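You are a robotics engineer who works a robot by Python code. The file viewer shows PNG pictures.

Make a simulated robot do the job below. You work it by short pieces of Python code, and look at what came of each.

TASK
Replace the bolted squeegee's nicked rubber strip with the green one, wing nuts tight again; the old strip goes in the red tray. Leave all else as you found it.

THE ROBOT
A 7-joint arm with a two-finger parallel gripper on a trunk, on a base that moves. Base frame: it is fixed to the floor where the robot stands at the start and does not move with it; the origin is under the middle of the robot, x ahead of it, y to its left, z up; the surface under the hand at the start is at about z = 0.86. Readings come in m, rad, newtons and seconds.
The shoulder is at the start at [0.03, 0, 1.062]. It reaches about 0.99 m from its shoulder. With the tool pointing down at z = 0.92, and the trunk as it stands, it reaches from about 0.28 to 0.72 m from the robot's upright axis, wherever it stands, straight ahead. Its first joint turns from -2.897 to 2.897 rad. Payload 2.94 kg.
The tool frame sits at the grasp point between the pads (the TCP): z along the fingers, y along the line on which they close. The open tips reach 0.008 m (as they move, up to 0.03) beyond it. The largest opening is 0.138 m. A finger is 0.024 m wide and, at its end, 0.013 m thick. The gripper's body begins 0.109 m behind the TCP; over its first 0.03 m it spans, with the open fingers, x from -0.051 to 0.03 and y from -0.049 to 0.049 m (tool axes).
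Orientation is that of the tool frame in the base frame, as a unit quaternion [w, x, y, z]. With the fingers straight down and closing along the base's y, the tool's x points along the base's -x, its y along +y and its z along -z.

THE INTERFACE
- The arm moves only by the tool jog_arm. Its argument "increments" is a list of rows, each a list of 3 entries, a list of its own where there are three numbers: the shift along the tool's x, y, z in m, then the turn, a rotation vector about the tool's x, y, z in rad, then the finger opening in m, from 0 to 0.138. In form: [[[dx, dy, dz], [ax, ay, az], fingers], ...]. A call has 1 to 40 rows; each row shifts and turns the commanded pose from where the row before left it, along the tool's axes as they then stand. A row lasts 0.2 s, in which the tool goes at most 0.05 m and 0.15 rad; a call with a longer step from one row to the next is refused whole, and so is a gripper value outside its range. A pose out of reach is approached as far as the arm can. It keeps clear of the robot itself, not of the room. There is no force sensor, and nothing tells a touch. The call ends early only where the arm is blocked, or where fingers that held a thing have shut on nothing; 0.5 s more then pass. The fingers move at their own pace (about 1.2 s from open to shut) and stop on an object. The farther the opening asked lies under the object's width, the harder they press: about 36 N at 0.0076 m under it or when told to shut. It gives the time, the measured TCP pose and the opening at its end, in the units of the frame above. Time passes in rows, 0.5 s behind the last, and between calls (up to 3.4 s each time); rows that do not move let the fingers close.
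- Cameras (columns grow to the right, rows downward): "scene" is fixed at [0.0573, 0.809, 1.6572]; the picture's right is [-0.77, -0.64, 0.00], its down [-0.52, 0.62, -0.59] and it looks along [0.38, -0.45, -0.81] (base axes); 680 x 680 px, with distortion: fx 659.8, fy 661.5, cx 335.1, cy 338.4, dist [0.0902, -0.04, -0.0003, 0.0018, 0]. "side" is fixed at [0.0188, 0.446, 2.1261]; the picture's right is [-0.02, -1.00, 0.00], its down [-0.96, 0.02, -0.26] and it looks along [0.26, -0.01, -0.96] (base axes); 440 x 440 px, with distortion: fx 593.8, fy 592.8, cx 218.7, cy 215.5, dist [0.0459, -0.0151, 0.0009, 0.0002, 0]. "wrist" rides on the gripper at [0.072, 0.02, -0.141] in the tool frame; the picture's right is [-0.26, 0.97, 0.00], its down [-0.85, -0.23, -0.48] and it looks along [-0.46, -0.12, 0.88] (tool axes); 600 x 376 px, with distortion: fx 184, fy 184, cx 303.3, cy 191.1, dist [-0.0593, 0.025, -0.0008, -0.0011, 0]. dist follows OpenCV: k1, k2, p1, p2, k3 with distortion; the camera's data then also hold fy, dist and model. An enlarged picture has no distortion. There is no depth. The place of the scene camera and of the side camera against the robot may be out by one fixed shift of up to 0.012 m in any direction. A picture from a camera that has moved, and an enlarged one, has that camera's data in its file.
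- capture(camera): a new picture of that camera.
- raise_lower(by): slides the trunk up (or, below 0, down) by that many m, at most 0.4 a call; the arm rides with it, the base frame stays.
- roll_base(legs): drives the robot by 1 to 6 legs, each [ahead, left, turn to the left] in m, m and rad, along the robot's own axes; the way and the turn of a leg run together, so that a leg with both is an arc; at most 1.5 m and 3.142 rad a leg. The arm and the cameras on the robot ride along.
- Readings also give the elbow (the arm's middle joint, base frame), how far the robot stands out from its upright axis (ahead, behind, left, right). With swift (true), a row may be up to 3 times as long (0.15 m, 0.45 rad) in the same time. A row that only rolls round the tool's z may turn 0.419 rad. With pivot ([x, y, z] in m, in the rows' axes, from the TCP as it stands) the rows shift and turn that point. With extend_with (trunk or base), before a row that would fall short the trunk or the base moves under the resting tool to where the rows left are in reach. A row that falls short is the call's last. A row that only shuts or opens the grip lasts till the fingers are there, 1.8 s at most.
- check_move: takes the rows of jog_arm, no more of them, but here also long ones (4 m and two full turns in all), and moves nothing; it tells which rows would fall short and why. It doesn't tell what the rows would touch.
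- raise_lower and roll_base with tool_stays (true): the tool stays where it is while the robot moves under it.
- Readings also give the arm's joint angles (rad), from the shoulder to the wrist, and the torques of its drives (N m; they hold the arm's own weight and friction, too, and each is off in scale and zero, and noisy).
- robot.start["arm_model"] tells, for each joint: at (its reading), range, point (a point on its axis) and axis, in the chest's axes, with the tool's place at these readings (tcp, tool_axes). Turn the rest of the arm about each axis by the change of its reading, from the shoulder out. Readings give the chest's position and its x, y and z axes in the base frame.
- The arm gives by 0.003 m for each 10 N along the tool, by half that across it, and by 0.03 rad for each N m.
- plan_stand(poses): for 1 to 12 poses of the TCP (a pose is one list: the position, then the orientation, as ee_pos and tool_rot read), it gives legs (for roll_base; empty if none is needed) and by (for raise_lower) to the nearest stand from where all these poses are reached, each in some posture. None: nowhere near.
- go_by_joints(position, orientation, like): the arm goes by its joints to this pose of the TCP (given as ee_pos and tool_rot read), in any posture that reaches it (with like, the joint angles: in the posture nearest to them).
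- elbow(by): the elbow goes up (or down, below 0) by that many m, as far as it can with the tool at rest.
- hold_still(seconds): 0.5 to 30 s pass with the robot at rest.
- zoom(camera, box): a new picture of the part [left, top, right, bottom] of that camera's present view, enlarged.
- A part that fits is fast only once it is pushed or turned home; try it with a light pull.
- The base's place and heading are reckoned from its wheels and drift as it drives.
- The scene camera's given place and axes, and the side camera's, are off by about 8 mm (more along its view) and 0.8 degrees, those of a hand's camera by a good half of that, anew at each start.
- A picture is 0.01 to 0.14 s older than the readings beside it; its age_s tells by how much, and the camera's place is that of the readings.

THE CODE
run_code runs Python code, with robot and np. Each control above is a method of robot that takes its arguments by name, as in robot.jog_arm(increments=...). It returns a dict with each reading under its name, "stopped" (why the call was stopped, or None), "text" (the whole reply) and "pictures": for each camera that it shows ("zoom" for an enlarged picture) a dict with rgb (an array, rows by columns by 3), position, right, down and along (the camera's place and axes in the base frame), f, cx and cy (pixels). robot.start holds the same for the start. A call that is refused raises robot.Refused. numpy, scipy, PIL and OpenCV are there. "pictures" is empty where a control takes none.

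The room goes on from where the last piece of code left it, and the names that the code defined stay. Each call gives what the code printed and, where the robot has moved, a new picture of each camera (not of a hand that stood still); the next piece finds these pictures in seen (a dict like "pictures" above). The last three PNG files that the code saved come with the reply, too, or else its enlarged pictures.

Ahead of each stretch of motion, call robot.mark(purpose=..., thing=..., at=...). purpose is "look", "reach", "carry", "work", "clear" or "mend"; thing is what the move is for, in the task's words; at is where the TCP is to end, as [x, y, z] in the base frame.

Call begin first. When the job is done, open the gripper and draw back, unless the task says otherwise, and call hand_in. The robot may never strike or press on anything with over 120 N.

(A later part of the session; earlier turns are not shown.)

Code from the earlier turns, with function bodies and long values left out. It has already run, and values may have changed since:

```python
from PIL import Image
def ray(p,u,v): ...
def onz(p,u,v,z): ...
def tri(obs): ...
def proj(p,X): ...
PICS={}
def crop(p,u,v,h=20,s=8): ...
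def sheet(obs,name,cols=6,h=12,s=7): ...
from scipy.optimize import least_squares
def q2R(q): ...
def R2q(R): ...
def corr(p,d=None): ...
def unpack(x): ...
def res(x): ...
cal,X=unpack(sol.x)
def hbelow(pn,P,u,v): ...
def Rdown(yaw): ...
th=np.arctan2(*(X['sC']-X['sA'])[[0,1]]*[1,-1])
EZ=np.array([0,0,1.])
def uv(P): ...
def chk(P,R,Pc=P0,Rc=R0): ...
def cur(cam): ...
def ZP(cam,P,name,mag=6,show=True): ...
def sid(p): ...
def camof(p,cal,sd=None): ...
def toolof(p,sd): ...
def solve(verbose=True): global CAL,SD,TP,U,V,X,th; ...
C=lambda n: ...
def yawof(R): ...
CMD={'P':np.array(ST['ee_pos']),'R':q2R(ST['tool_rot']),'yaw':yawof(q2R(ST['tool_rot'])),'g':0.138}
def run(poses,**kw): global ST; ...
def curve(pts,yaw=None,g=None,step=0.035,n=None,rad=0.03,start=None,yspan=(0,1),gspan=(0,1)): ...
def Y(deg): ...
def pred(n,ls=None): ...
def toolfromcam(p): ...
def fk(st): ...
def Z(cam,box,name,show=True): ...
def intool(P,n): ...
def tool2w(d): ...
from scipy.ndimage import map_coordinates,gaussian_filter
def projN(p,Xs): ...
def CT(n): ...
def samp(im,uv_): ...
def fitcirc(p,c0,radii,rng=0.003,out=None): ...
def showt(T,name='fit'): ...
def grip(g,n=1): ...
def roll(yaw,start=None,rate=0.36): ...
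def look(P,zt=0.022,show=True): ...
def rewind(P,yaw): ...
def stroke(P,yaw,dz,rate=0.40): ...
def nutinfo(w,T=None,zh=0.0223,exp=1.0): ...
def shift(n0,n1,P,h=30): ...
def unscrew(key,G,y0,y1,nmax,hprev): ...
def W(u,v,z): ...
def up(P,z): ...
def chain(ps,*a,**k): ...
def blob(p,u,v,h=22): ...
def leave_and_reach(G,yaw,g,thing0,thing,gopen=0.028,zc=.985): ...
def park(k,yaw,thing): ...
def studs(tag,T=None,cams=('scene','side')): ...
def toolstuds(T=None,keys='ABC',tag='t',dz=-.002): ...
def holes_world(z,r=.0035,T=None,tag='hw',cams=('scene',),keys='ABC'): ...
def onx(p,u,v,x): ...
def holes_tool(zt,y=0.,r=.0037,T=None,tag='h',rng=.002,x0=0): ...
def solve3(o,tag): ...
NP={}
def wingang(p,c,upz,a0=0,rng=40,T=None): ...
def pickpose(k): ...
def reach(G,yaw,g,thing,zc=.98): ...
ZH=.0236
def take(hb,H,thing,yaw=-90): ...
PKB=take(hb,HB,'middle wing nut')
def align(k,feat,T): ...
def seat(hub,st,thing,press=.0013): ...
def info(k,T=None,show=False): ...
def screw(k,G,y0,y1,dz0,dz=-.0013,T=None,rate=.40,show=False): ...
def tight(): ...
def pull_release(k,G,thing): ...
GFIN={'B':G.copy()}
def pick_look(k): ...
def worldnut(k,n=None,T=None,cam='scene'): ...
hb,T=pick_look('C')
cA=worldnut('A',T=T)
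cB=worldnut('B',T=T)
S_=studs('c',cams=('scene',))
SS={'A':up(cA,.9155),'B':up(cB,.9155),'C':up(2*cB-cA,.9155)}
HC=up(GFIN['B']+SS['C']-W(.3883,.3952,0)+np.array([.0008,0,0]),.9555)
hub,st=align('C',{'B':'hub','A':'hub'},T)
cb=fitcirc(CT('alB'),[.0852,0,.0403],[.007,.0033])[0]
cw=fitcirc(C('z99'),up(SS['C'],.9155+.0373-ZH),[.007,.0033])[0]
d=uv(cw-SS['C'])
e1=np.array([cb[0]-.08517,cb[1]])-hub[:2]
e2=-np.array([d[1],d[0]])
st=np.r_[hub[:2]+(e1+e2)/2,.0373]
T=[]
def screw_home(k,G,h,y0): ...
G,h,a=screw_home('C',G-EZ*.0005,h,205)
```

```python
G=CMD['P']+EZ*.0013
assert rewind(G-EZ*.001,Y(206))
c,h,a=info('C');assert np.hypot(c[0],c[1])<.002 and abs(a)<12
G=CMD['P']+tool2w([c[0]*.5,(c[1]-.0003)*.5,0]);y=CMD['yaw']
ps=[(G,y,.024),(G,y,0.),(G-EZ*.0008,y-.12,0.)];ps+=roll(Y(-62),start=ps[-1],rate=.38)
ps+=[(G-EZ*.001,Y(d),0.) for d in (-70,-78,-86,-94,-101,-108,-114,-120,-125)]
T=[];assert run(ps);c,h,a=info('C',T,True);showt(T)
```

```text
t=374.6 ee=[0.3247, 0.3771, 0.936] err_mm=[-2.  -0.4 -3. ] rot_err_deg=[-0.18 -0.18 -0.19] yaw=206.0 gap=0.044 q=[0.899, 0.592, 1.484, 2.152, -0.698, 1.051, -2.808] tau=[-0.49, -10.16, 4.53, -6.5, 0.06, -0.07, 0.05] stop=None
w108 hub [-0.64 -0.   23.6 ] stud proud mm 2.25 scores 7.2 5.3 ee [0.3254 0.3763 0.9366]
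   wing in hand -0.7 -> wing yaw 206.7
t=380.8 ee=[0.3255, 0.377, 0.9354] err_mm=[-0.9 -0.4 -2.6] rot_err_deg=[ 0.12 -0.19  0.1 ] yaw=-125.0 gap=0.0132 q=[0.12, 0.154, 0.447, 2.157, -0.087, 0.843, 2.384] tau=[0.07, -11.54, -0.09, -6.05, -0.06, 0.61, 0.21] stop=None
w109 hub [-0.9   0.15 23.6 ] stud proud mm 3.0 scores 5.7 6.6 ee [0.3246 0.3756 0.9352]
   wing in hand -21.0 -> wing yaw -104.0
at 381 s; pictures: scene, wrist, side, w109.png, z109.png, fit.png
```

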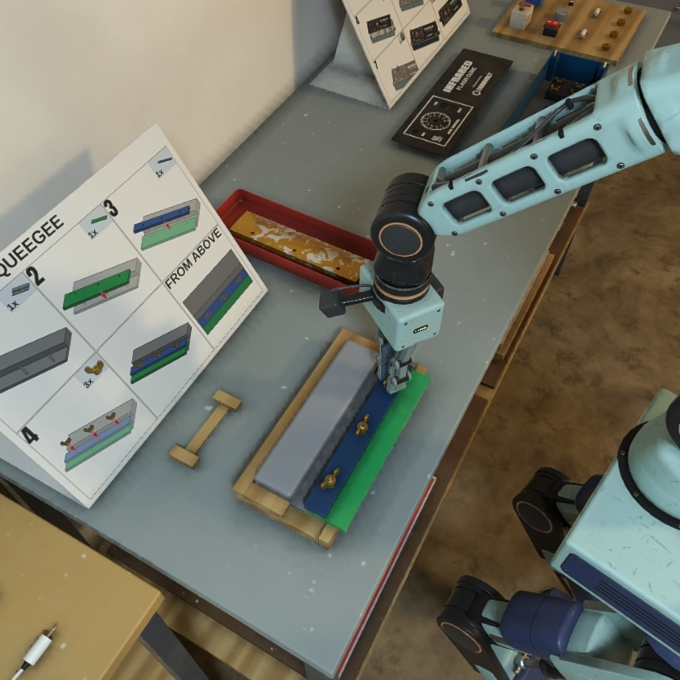

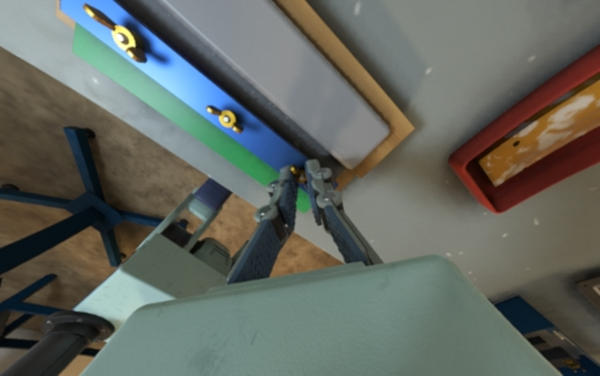

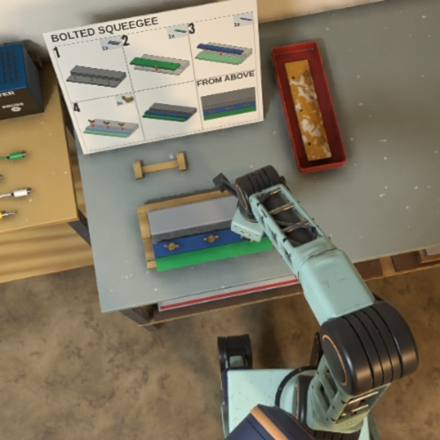

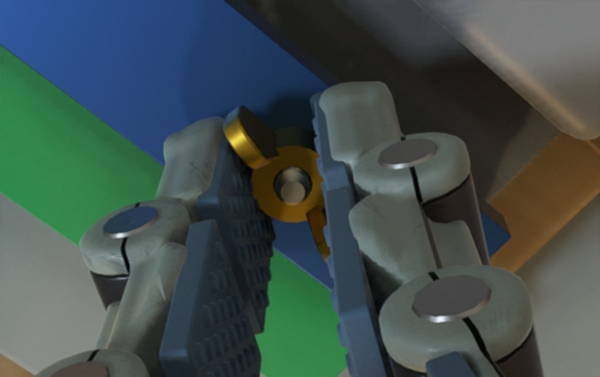

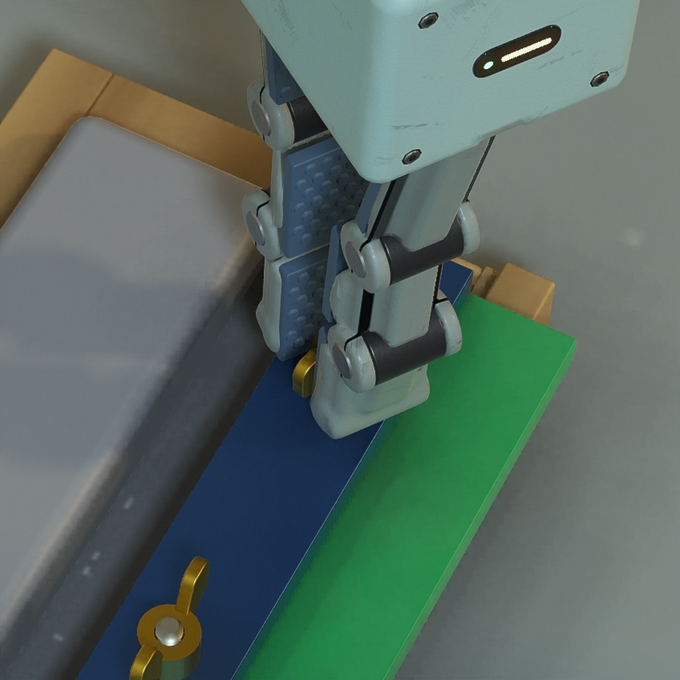

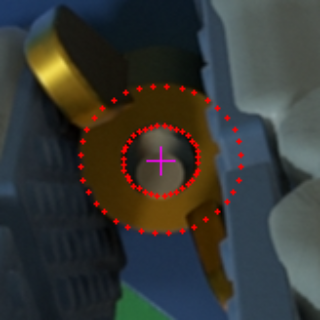

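```python
def edgefit(p,c,r,angs,ch):
    im=gaussian_filter(ch(p['rgb'].astype(float)),.6);c=c.copy();out=[]
    ds=np.arange(-.0005,.000501,.00002)
    for a_ in angs:
        e=np.array([np.cos(a_),np.sin(a_),0]);q=projN(p,c+np.outer(r+ds,e));v=map_coordinates(im,[q[:,1],q[:,0]],order=3)
        g=np.abs(np.gradient(v));g=np.clip(g-.5*g.max(),0,None);out.append((g*ds).sum()/g.sum())
    out=np.array(out);A=np.c_[np.cos(angs),np.sin(angs),np.ones(len(angs))]
    x=least_squares(lambda x:(A@x-out*1e3)/.03,np.zeros(3),loss='cauchy').x*1e-3
    return c+[x[0],x[1],0],r+x[2]
def proud(n,k):
    p=C(n);c=fitcirc(p,SS[k]-EZ*.0032,[.007,.0033])[0];an=np.radians(np.arange(0,360,3.))
    hub,r1=edgefit(p,c,.007,an[np.abs(np.sin(an-th+.1))<.85],lambda a:a[...,0]-a[...,2])
    top,r2=edgefit(p,hub+EZ*.0031,.00195,an,lambda a:a.sum(2))
    o=p['position'];d=top-o;t=((hub-o)[:2]@d[:2])/(d[:2]@d[:2]);q=o+t*d
    return round((q[2]-hub[2])*1e3,3),round(r1*1e3,2),round(r2*1e3,2)
for k in 'AB': ZP('scene',X['s'+k],'now'+k,show=False)
for n,k in [('zB','B'),('z36','B'),('fBscene','B'),('nowB','B'),('z7','A'),('z10','A'),('fAscene','A'),('nowA','A')]: print(n,proud(n,k))
T=[]
for n,k in [('zB','B'),('fBscene','B'),('z7','A'),('fAscene','A')]:
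    c=fitcirc(C(n),SS[k]-EZ*.0032,[.007,.0033])[0];T.append(crop(PICS[n],*projN(C(n),c-EZ*.003),48,4))
showt(T)
```

```text
zB (np.float64(3.068), np.float64(7.02), np.float64(2.01))
z36 (np.float64(3.082), np.float64(7.03), np.float64(2.01))
fBscene (np.float64(3.041), np.float64(7.03), np.float64(2.02))
nowB (np.float64(3.031), np.float64(7.02), np.float64(2.02))
z7 (np.float64(3.041), np.float64(7.02), np.float64(2.01))
z10 (np.float64(3.022), np.float64(7.01), np.float64(2.03))
fAscene (np.float64(3.064), np.float64(7.02), np.float64(2.02))
nowA (np.float64(3.087), np.float64(7.02), np.float64(2.01))
at 381 s; pictures: fit.png
```

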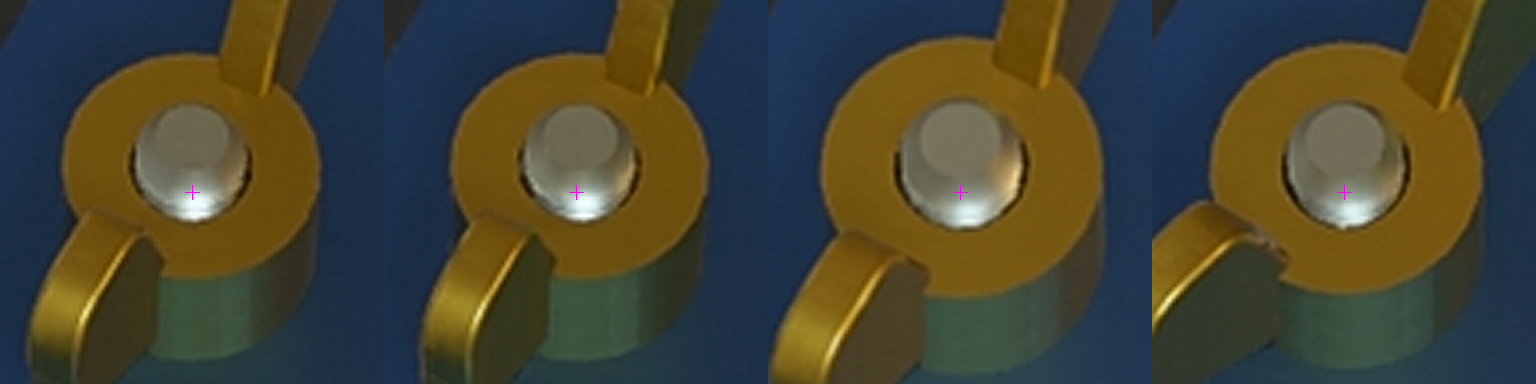

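```python
GFIN['C']=G.copy()
run(curve([G+EZ*.0010],n=2));c,h,a=info('C');assert h>2.5
robot.mark(purpose='clear',thing='right wing nut',at=(CMD['P']+EZ*.03).tolist())
run([(CMD['P'],CMD['yaw'],.034)])
cB=worldnut('B')
GB=up(GFIN['B']+cB-W(.3883,.3952,0)-np.array([.0002,0,0]),.9386)
reach(GB,Y(-90),.030,'middle wing nut',zc=.975)
c,h,a=info('B');assert np.hypot(c[0],c[1])<.002 and abs(a)<8
G=CMD['P']+tool2w([c[0]*.7,(c[1]-.0003)*.7,0]);y=CMD['yaw']
robot.mark(purpose='work',thing='middle wing nut',at=G.tolist())
ps=[(G,y,.024),(G,y,0.)]+[(G,Y(d),0.) for d in (-94,-101,-108,-114,-120,-125)]
T=[];assert run(ps);c,h,a=info('B',T,True);showt(T)
```

```text
t=381.3 ee=[0.3255, 0.377, 0.9354] err_mm=[-0.9 -0.4 -4.6] rot_err_deg=[ 0.12 -0.19  0.  ] yaw=-125.0 gap=0.0132 q=[0.12, 0.152, 0.447, 2.157, -0.086, 0.843, 2.386] tau=[0.64, -13.37, 0.1, -7.4, 0.0, 0.85, 0.12] stop=None
w110 hub [-0.88  0.15 23.6 ] stud proud mm 3.0 scores 5.7 6.6 ee [0.3246 0.3757 0.9352]
   wing in hand -21.0 -> wing yaw -104.0
t=382.1 ee=[0.3241, 0.3768, 0.9363] err_mm=[-2.3 -0.6 -3.7] rot_err_deg=[-0.12  0.19 -0.16] yaw=-125.0 gap=0.0344 q=[0.117, 0.154, 0.447, 2.15, -0.091, 0.859, 2.391] tau=[-0.04, -10.93, 0.33, -7.92, -0.08, 0.02, -0.02] stop=None
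B fBscene [0.388  0.3955 0.9123] wing vs bar 2.0
t=384.6 ee=[0.3095, 0.4604, 0.9341] err_mm=[-1.7  0.1 -4.5] rot_err_deg=[-0.16 -0.01 -0.02] yaw=-90.0 gap=0.0312 q=[-0.012, 0.216, 0.559, 2.091, -0.155, 0.871, 2.059] tau=[0.47, -12.24, 0.9, -7.38, 0.05, -0.1, -0.01] stop=None
w111 hub [-0.43  1.07 23.6 ] stud proud mm 3.05 scores 7.0 5.3 ee [0.3088 0.4599 0.9354]
   wing in hand -0.8 -> wing yaw -89.2
t=387.2 ee=[0.3099, 0.4602, 0.9339] err_mm=[-1.9  0.1 -4.7] rot_err_deg=[ 0.06 -0.1   0.1 ] yaw=-125.0 gap=0.0132 q=[-0.101, 0.206, 0.456, 2.093, -0.119, 0.866, 2.63] tau=[0.03, -12.34, 0.3, -8.0, 0.0, -0.11, 0.19] stop=None
w112 hub [-0.04  0.15 23.6 ] stud proud mm 2.95 scores 5.6 6.3 ee [0.3099 0.4593 0.9357]
   wing in hand -21.0 -> wing yaw -104.0
at 387 s; pictures: scene, wrist, side, w112.png, z112.png, fit.png
```

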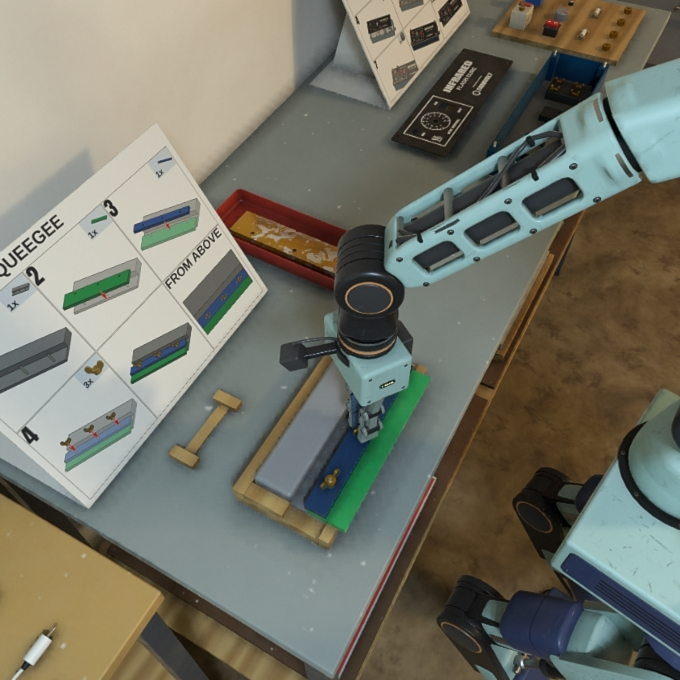

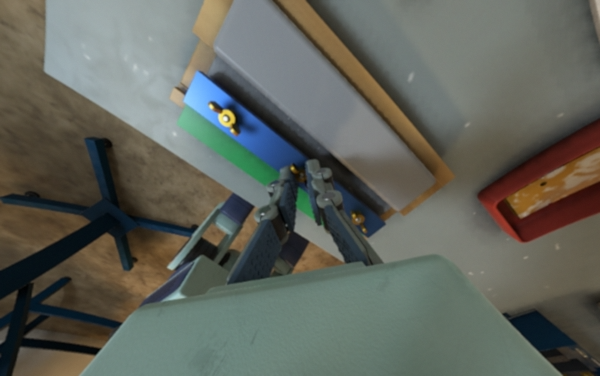

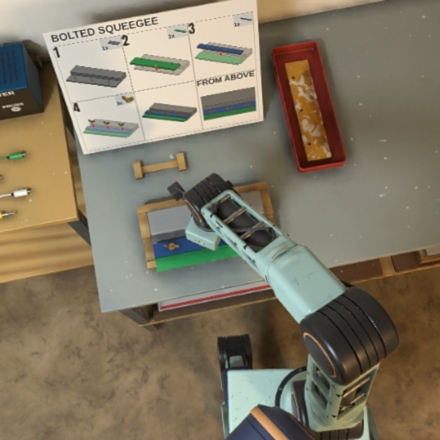

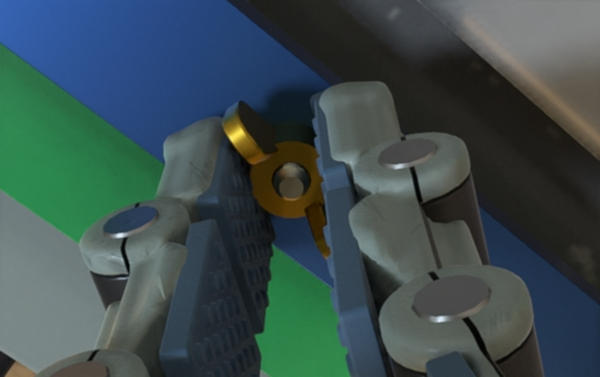

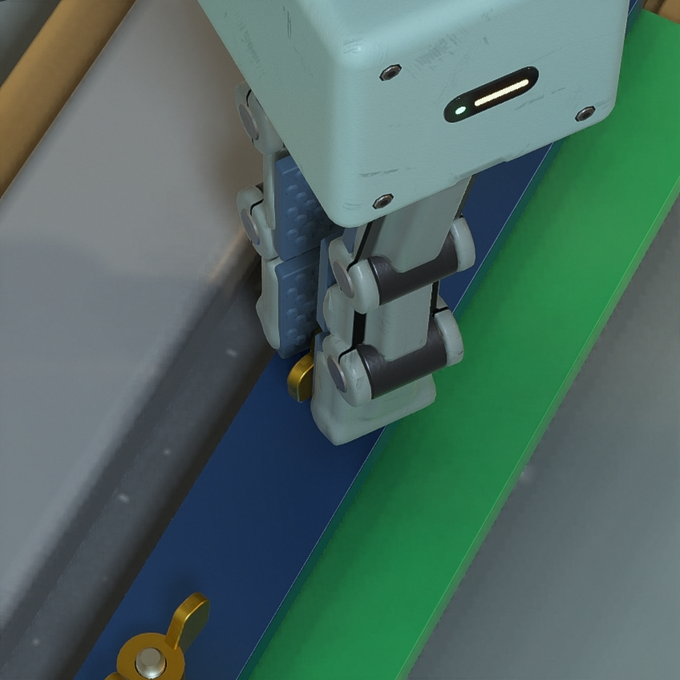

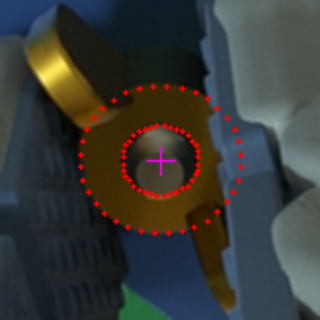

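```python
END=W(.39,.27,1.10)
robot.mark(purpose='clear',thing='bolted squeegee',at=END.tolist())
P=CMD['P'].copy();p0=(P,CMD['yaw'],.040)
run([p0]+curve([up(P,1.02),END],g=.138,rad=.04,gspan=(.2,1),start=p0))
for k in 'ABC':
    worldnut(k);print(k,proud('f'+k+'scene',k))
print('C at start',proud('z8','C'))
ZP('scene',X['sB'],'fin1',mag=2.8);ZP('scene',W(.66,.1165,.87),'fin2',mag=3.3)
Image.fromarray(np.hstack([robot.start['pictures']['scene']['rgb'],cur('scene')['rgb']])).save('cmp.png')
```

```text
t=390.1 ee=[0.3329, 0.3374, 1.0978] err_mm=[-1.9  1.4 -2.2] rot_err_deg=[ 0.29  0.19 -0.16] yaw=-125.0 gap=0.1377 q=[0.099, -0.04, 0.271, 1.861, 0.016, 1.323, 2.175] tau=[-0.46, -9.64, 0.05, -9.03, -0.1, 0.0, 0.04] stop=None
A fAscene [0.3881 0.4808 0.9123] wing vs bar -13.3
A (np.float64(3.087), np.float64(7.03), np.float64(2.0))
B fBscene [0.3881 0.3957 0.9123] wing vs bar -13.7
B (np.float64(3.034), np.float64(7.03), np.float64(2.01))
C fCscene [0.3879 0.3105 0.9123] wing vs bar -13.5
C (np.float64(3.043), np.float64(7.03), np.float64(2.07))
C at start (np.float64(3.025), np.float64(7.02), np.float64(2.1))
at 390 s; pictures: scene, wrist, side, fin1.png, fin2.png, cmp.png
```

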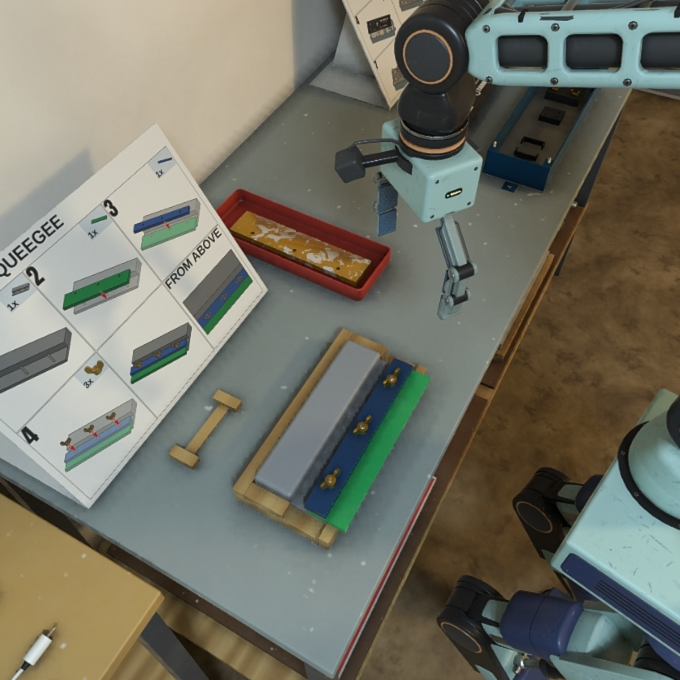

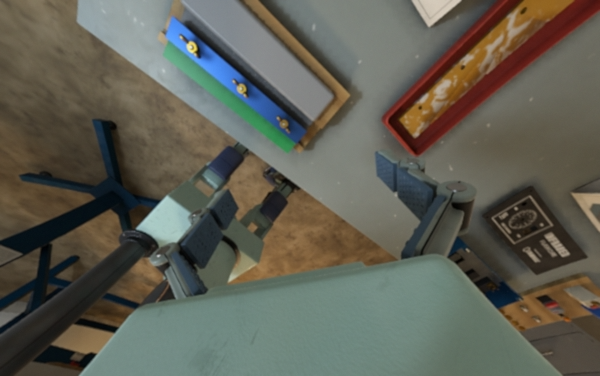

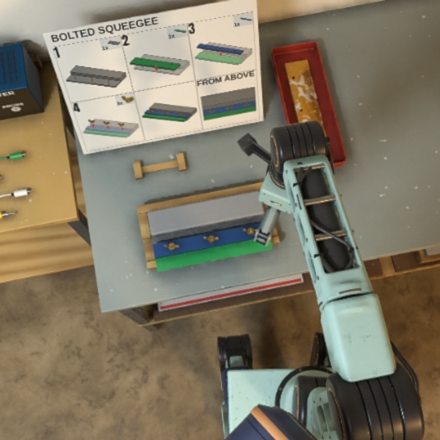

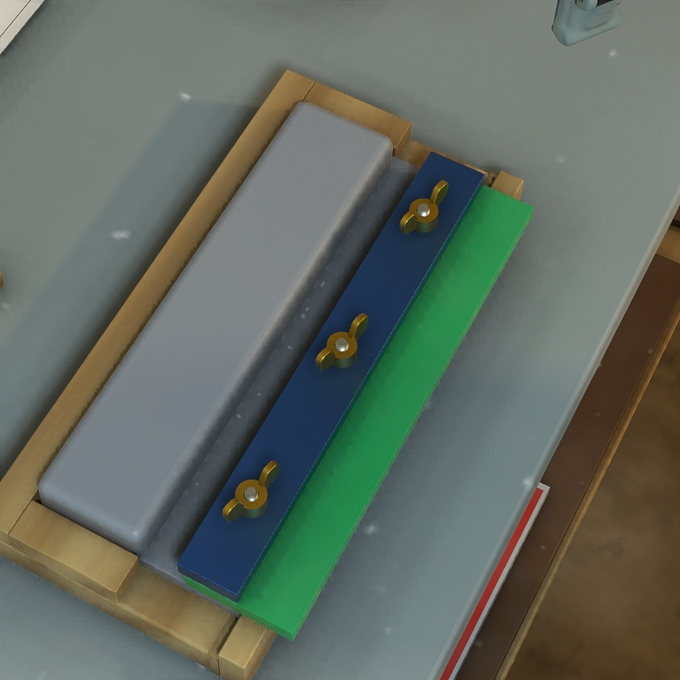

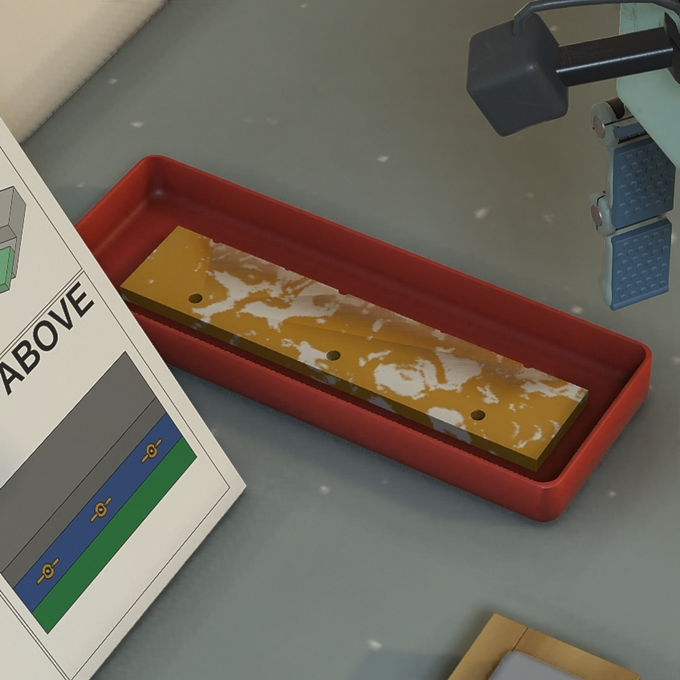

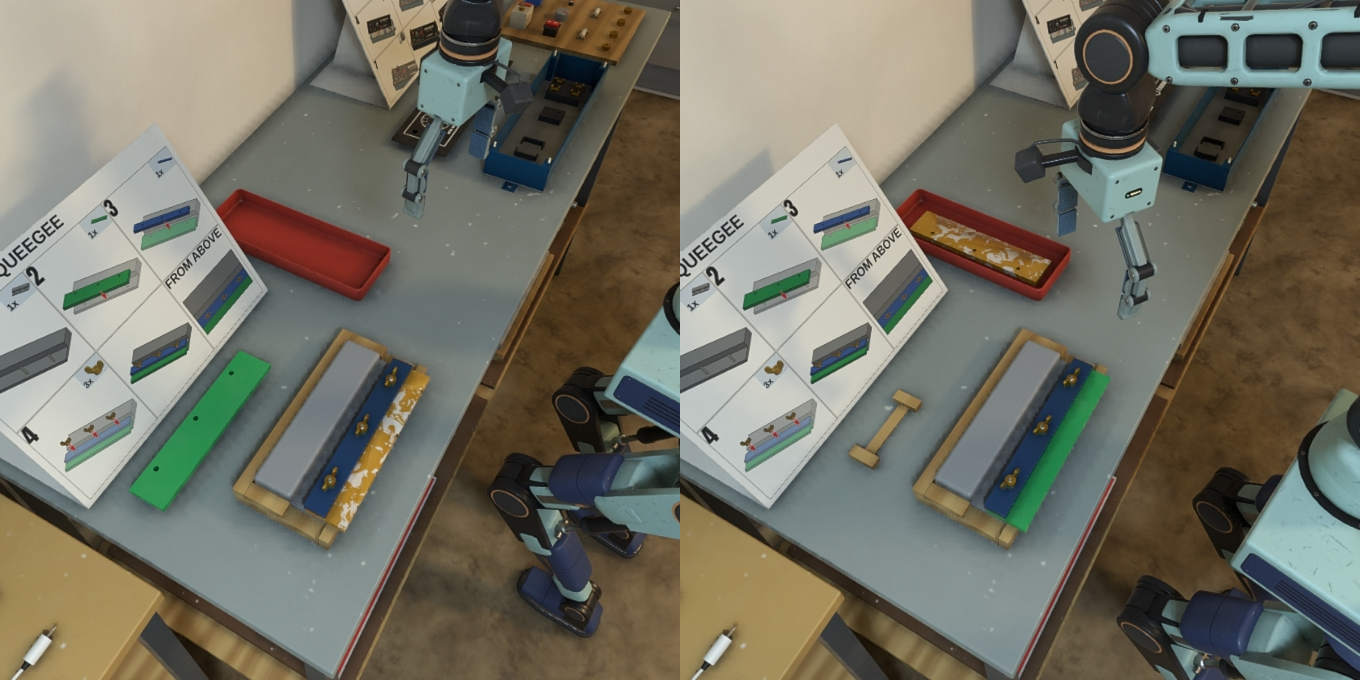

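Request:
hand_in()

```text
Handed in.
```

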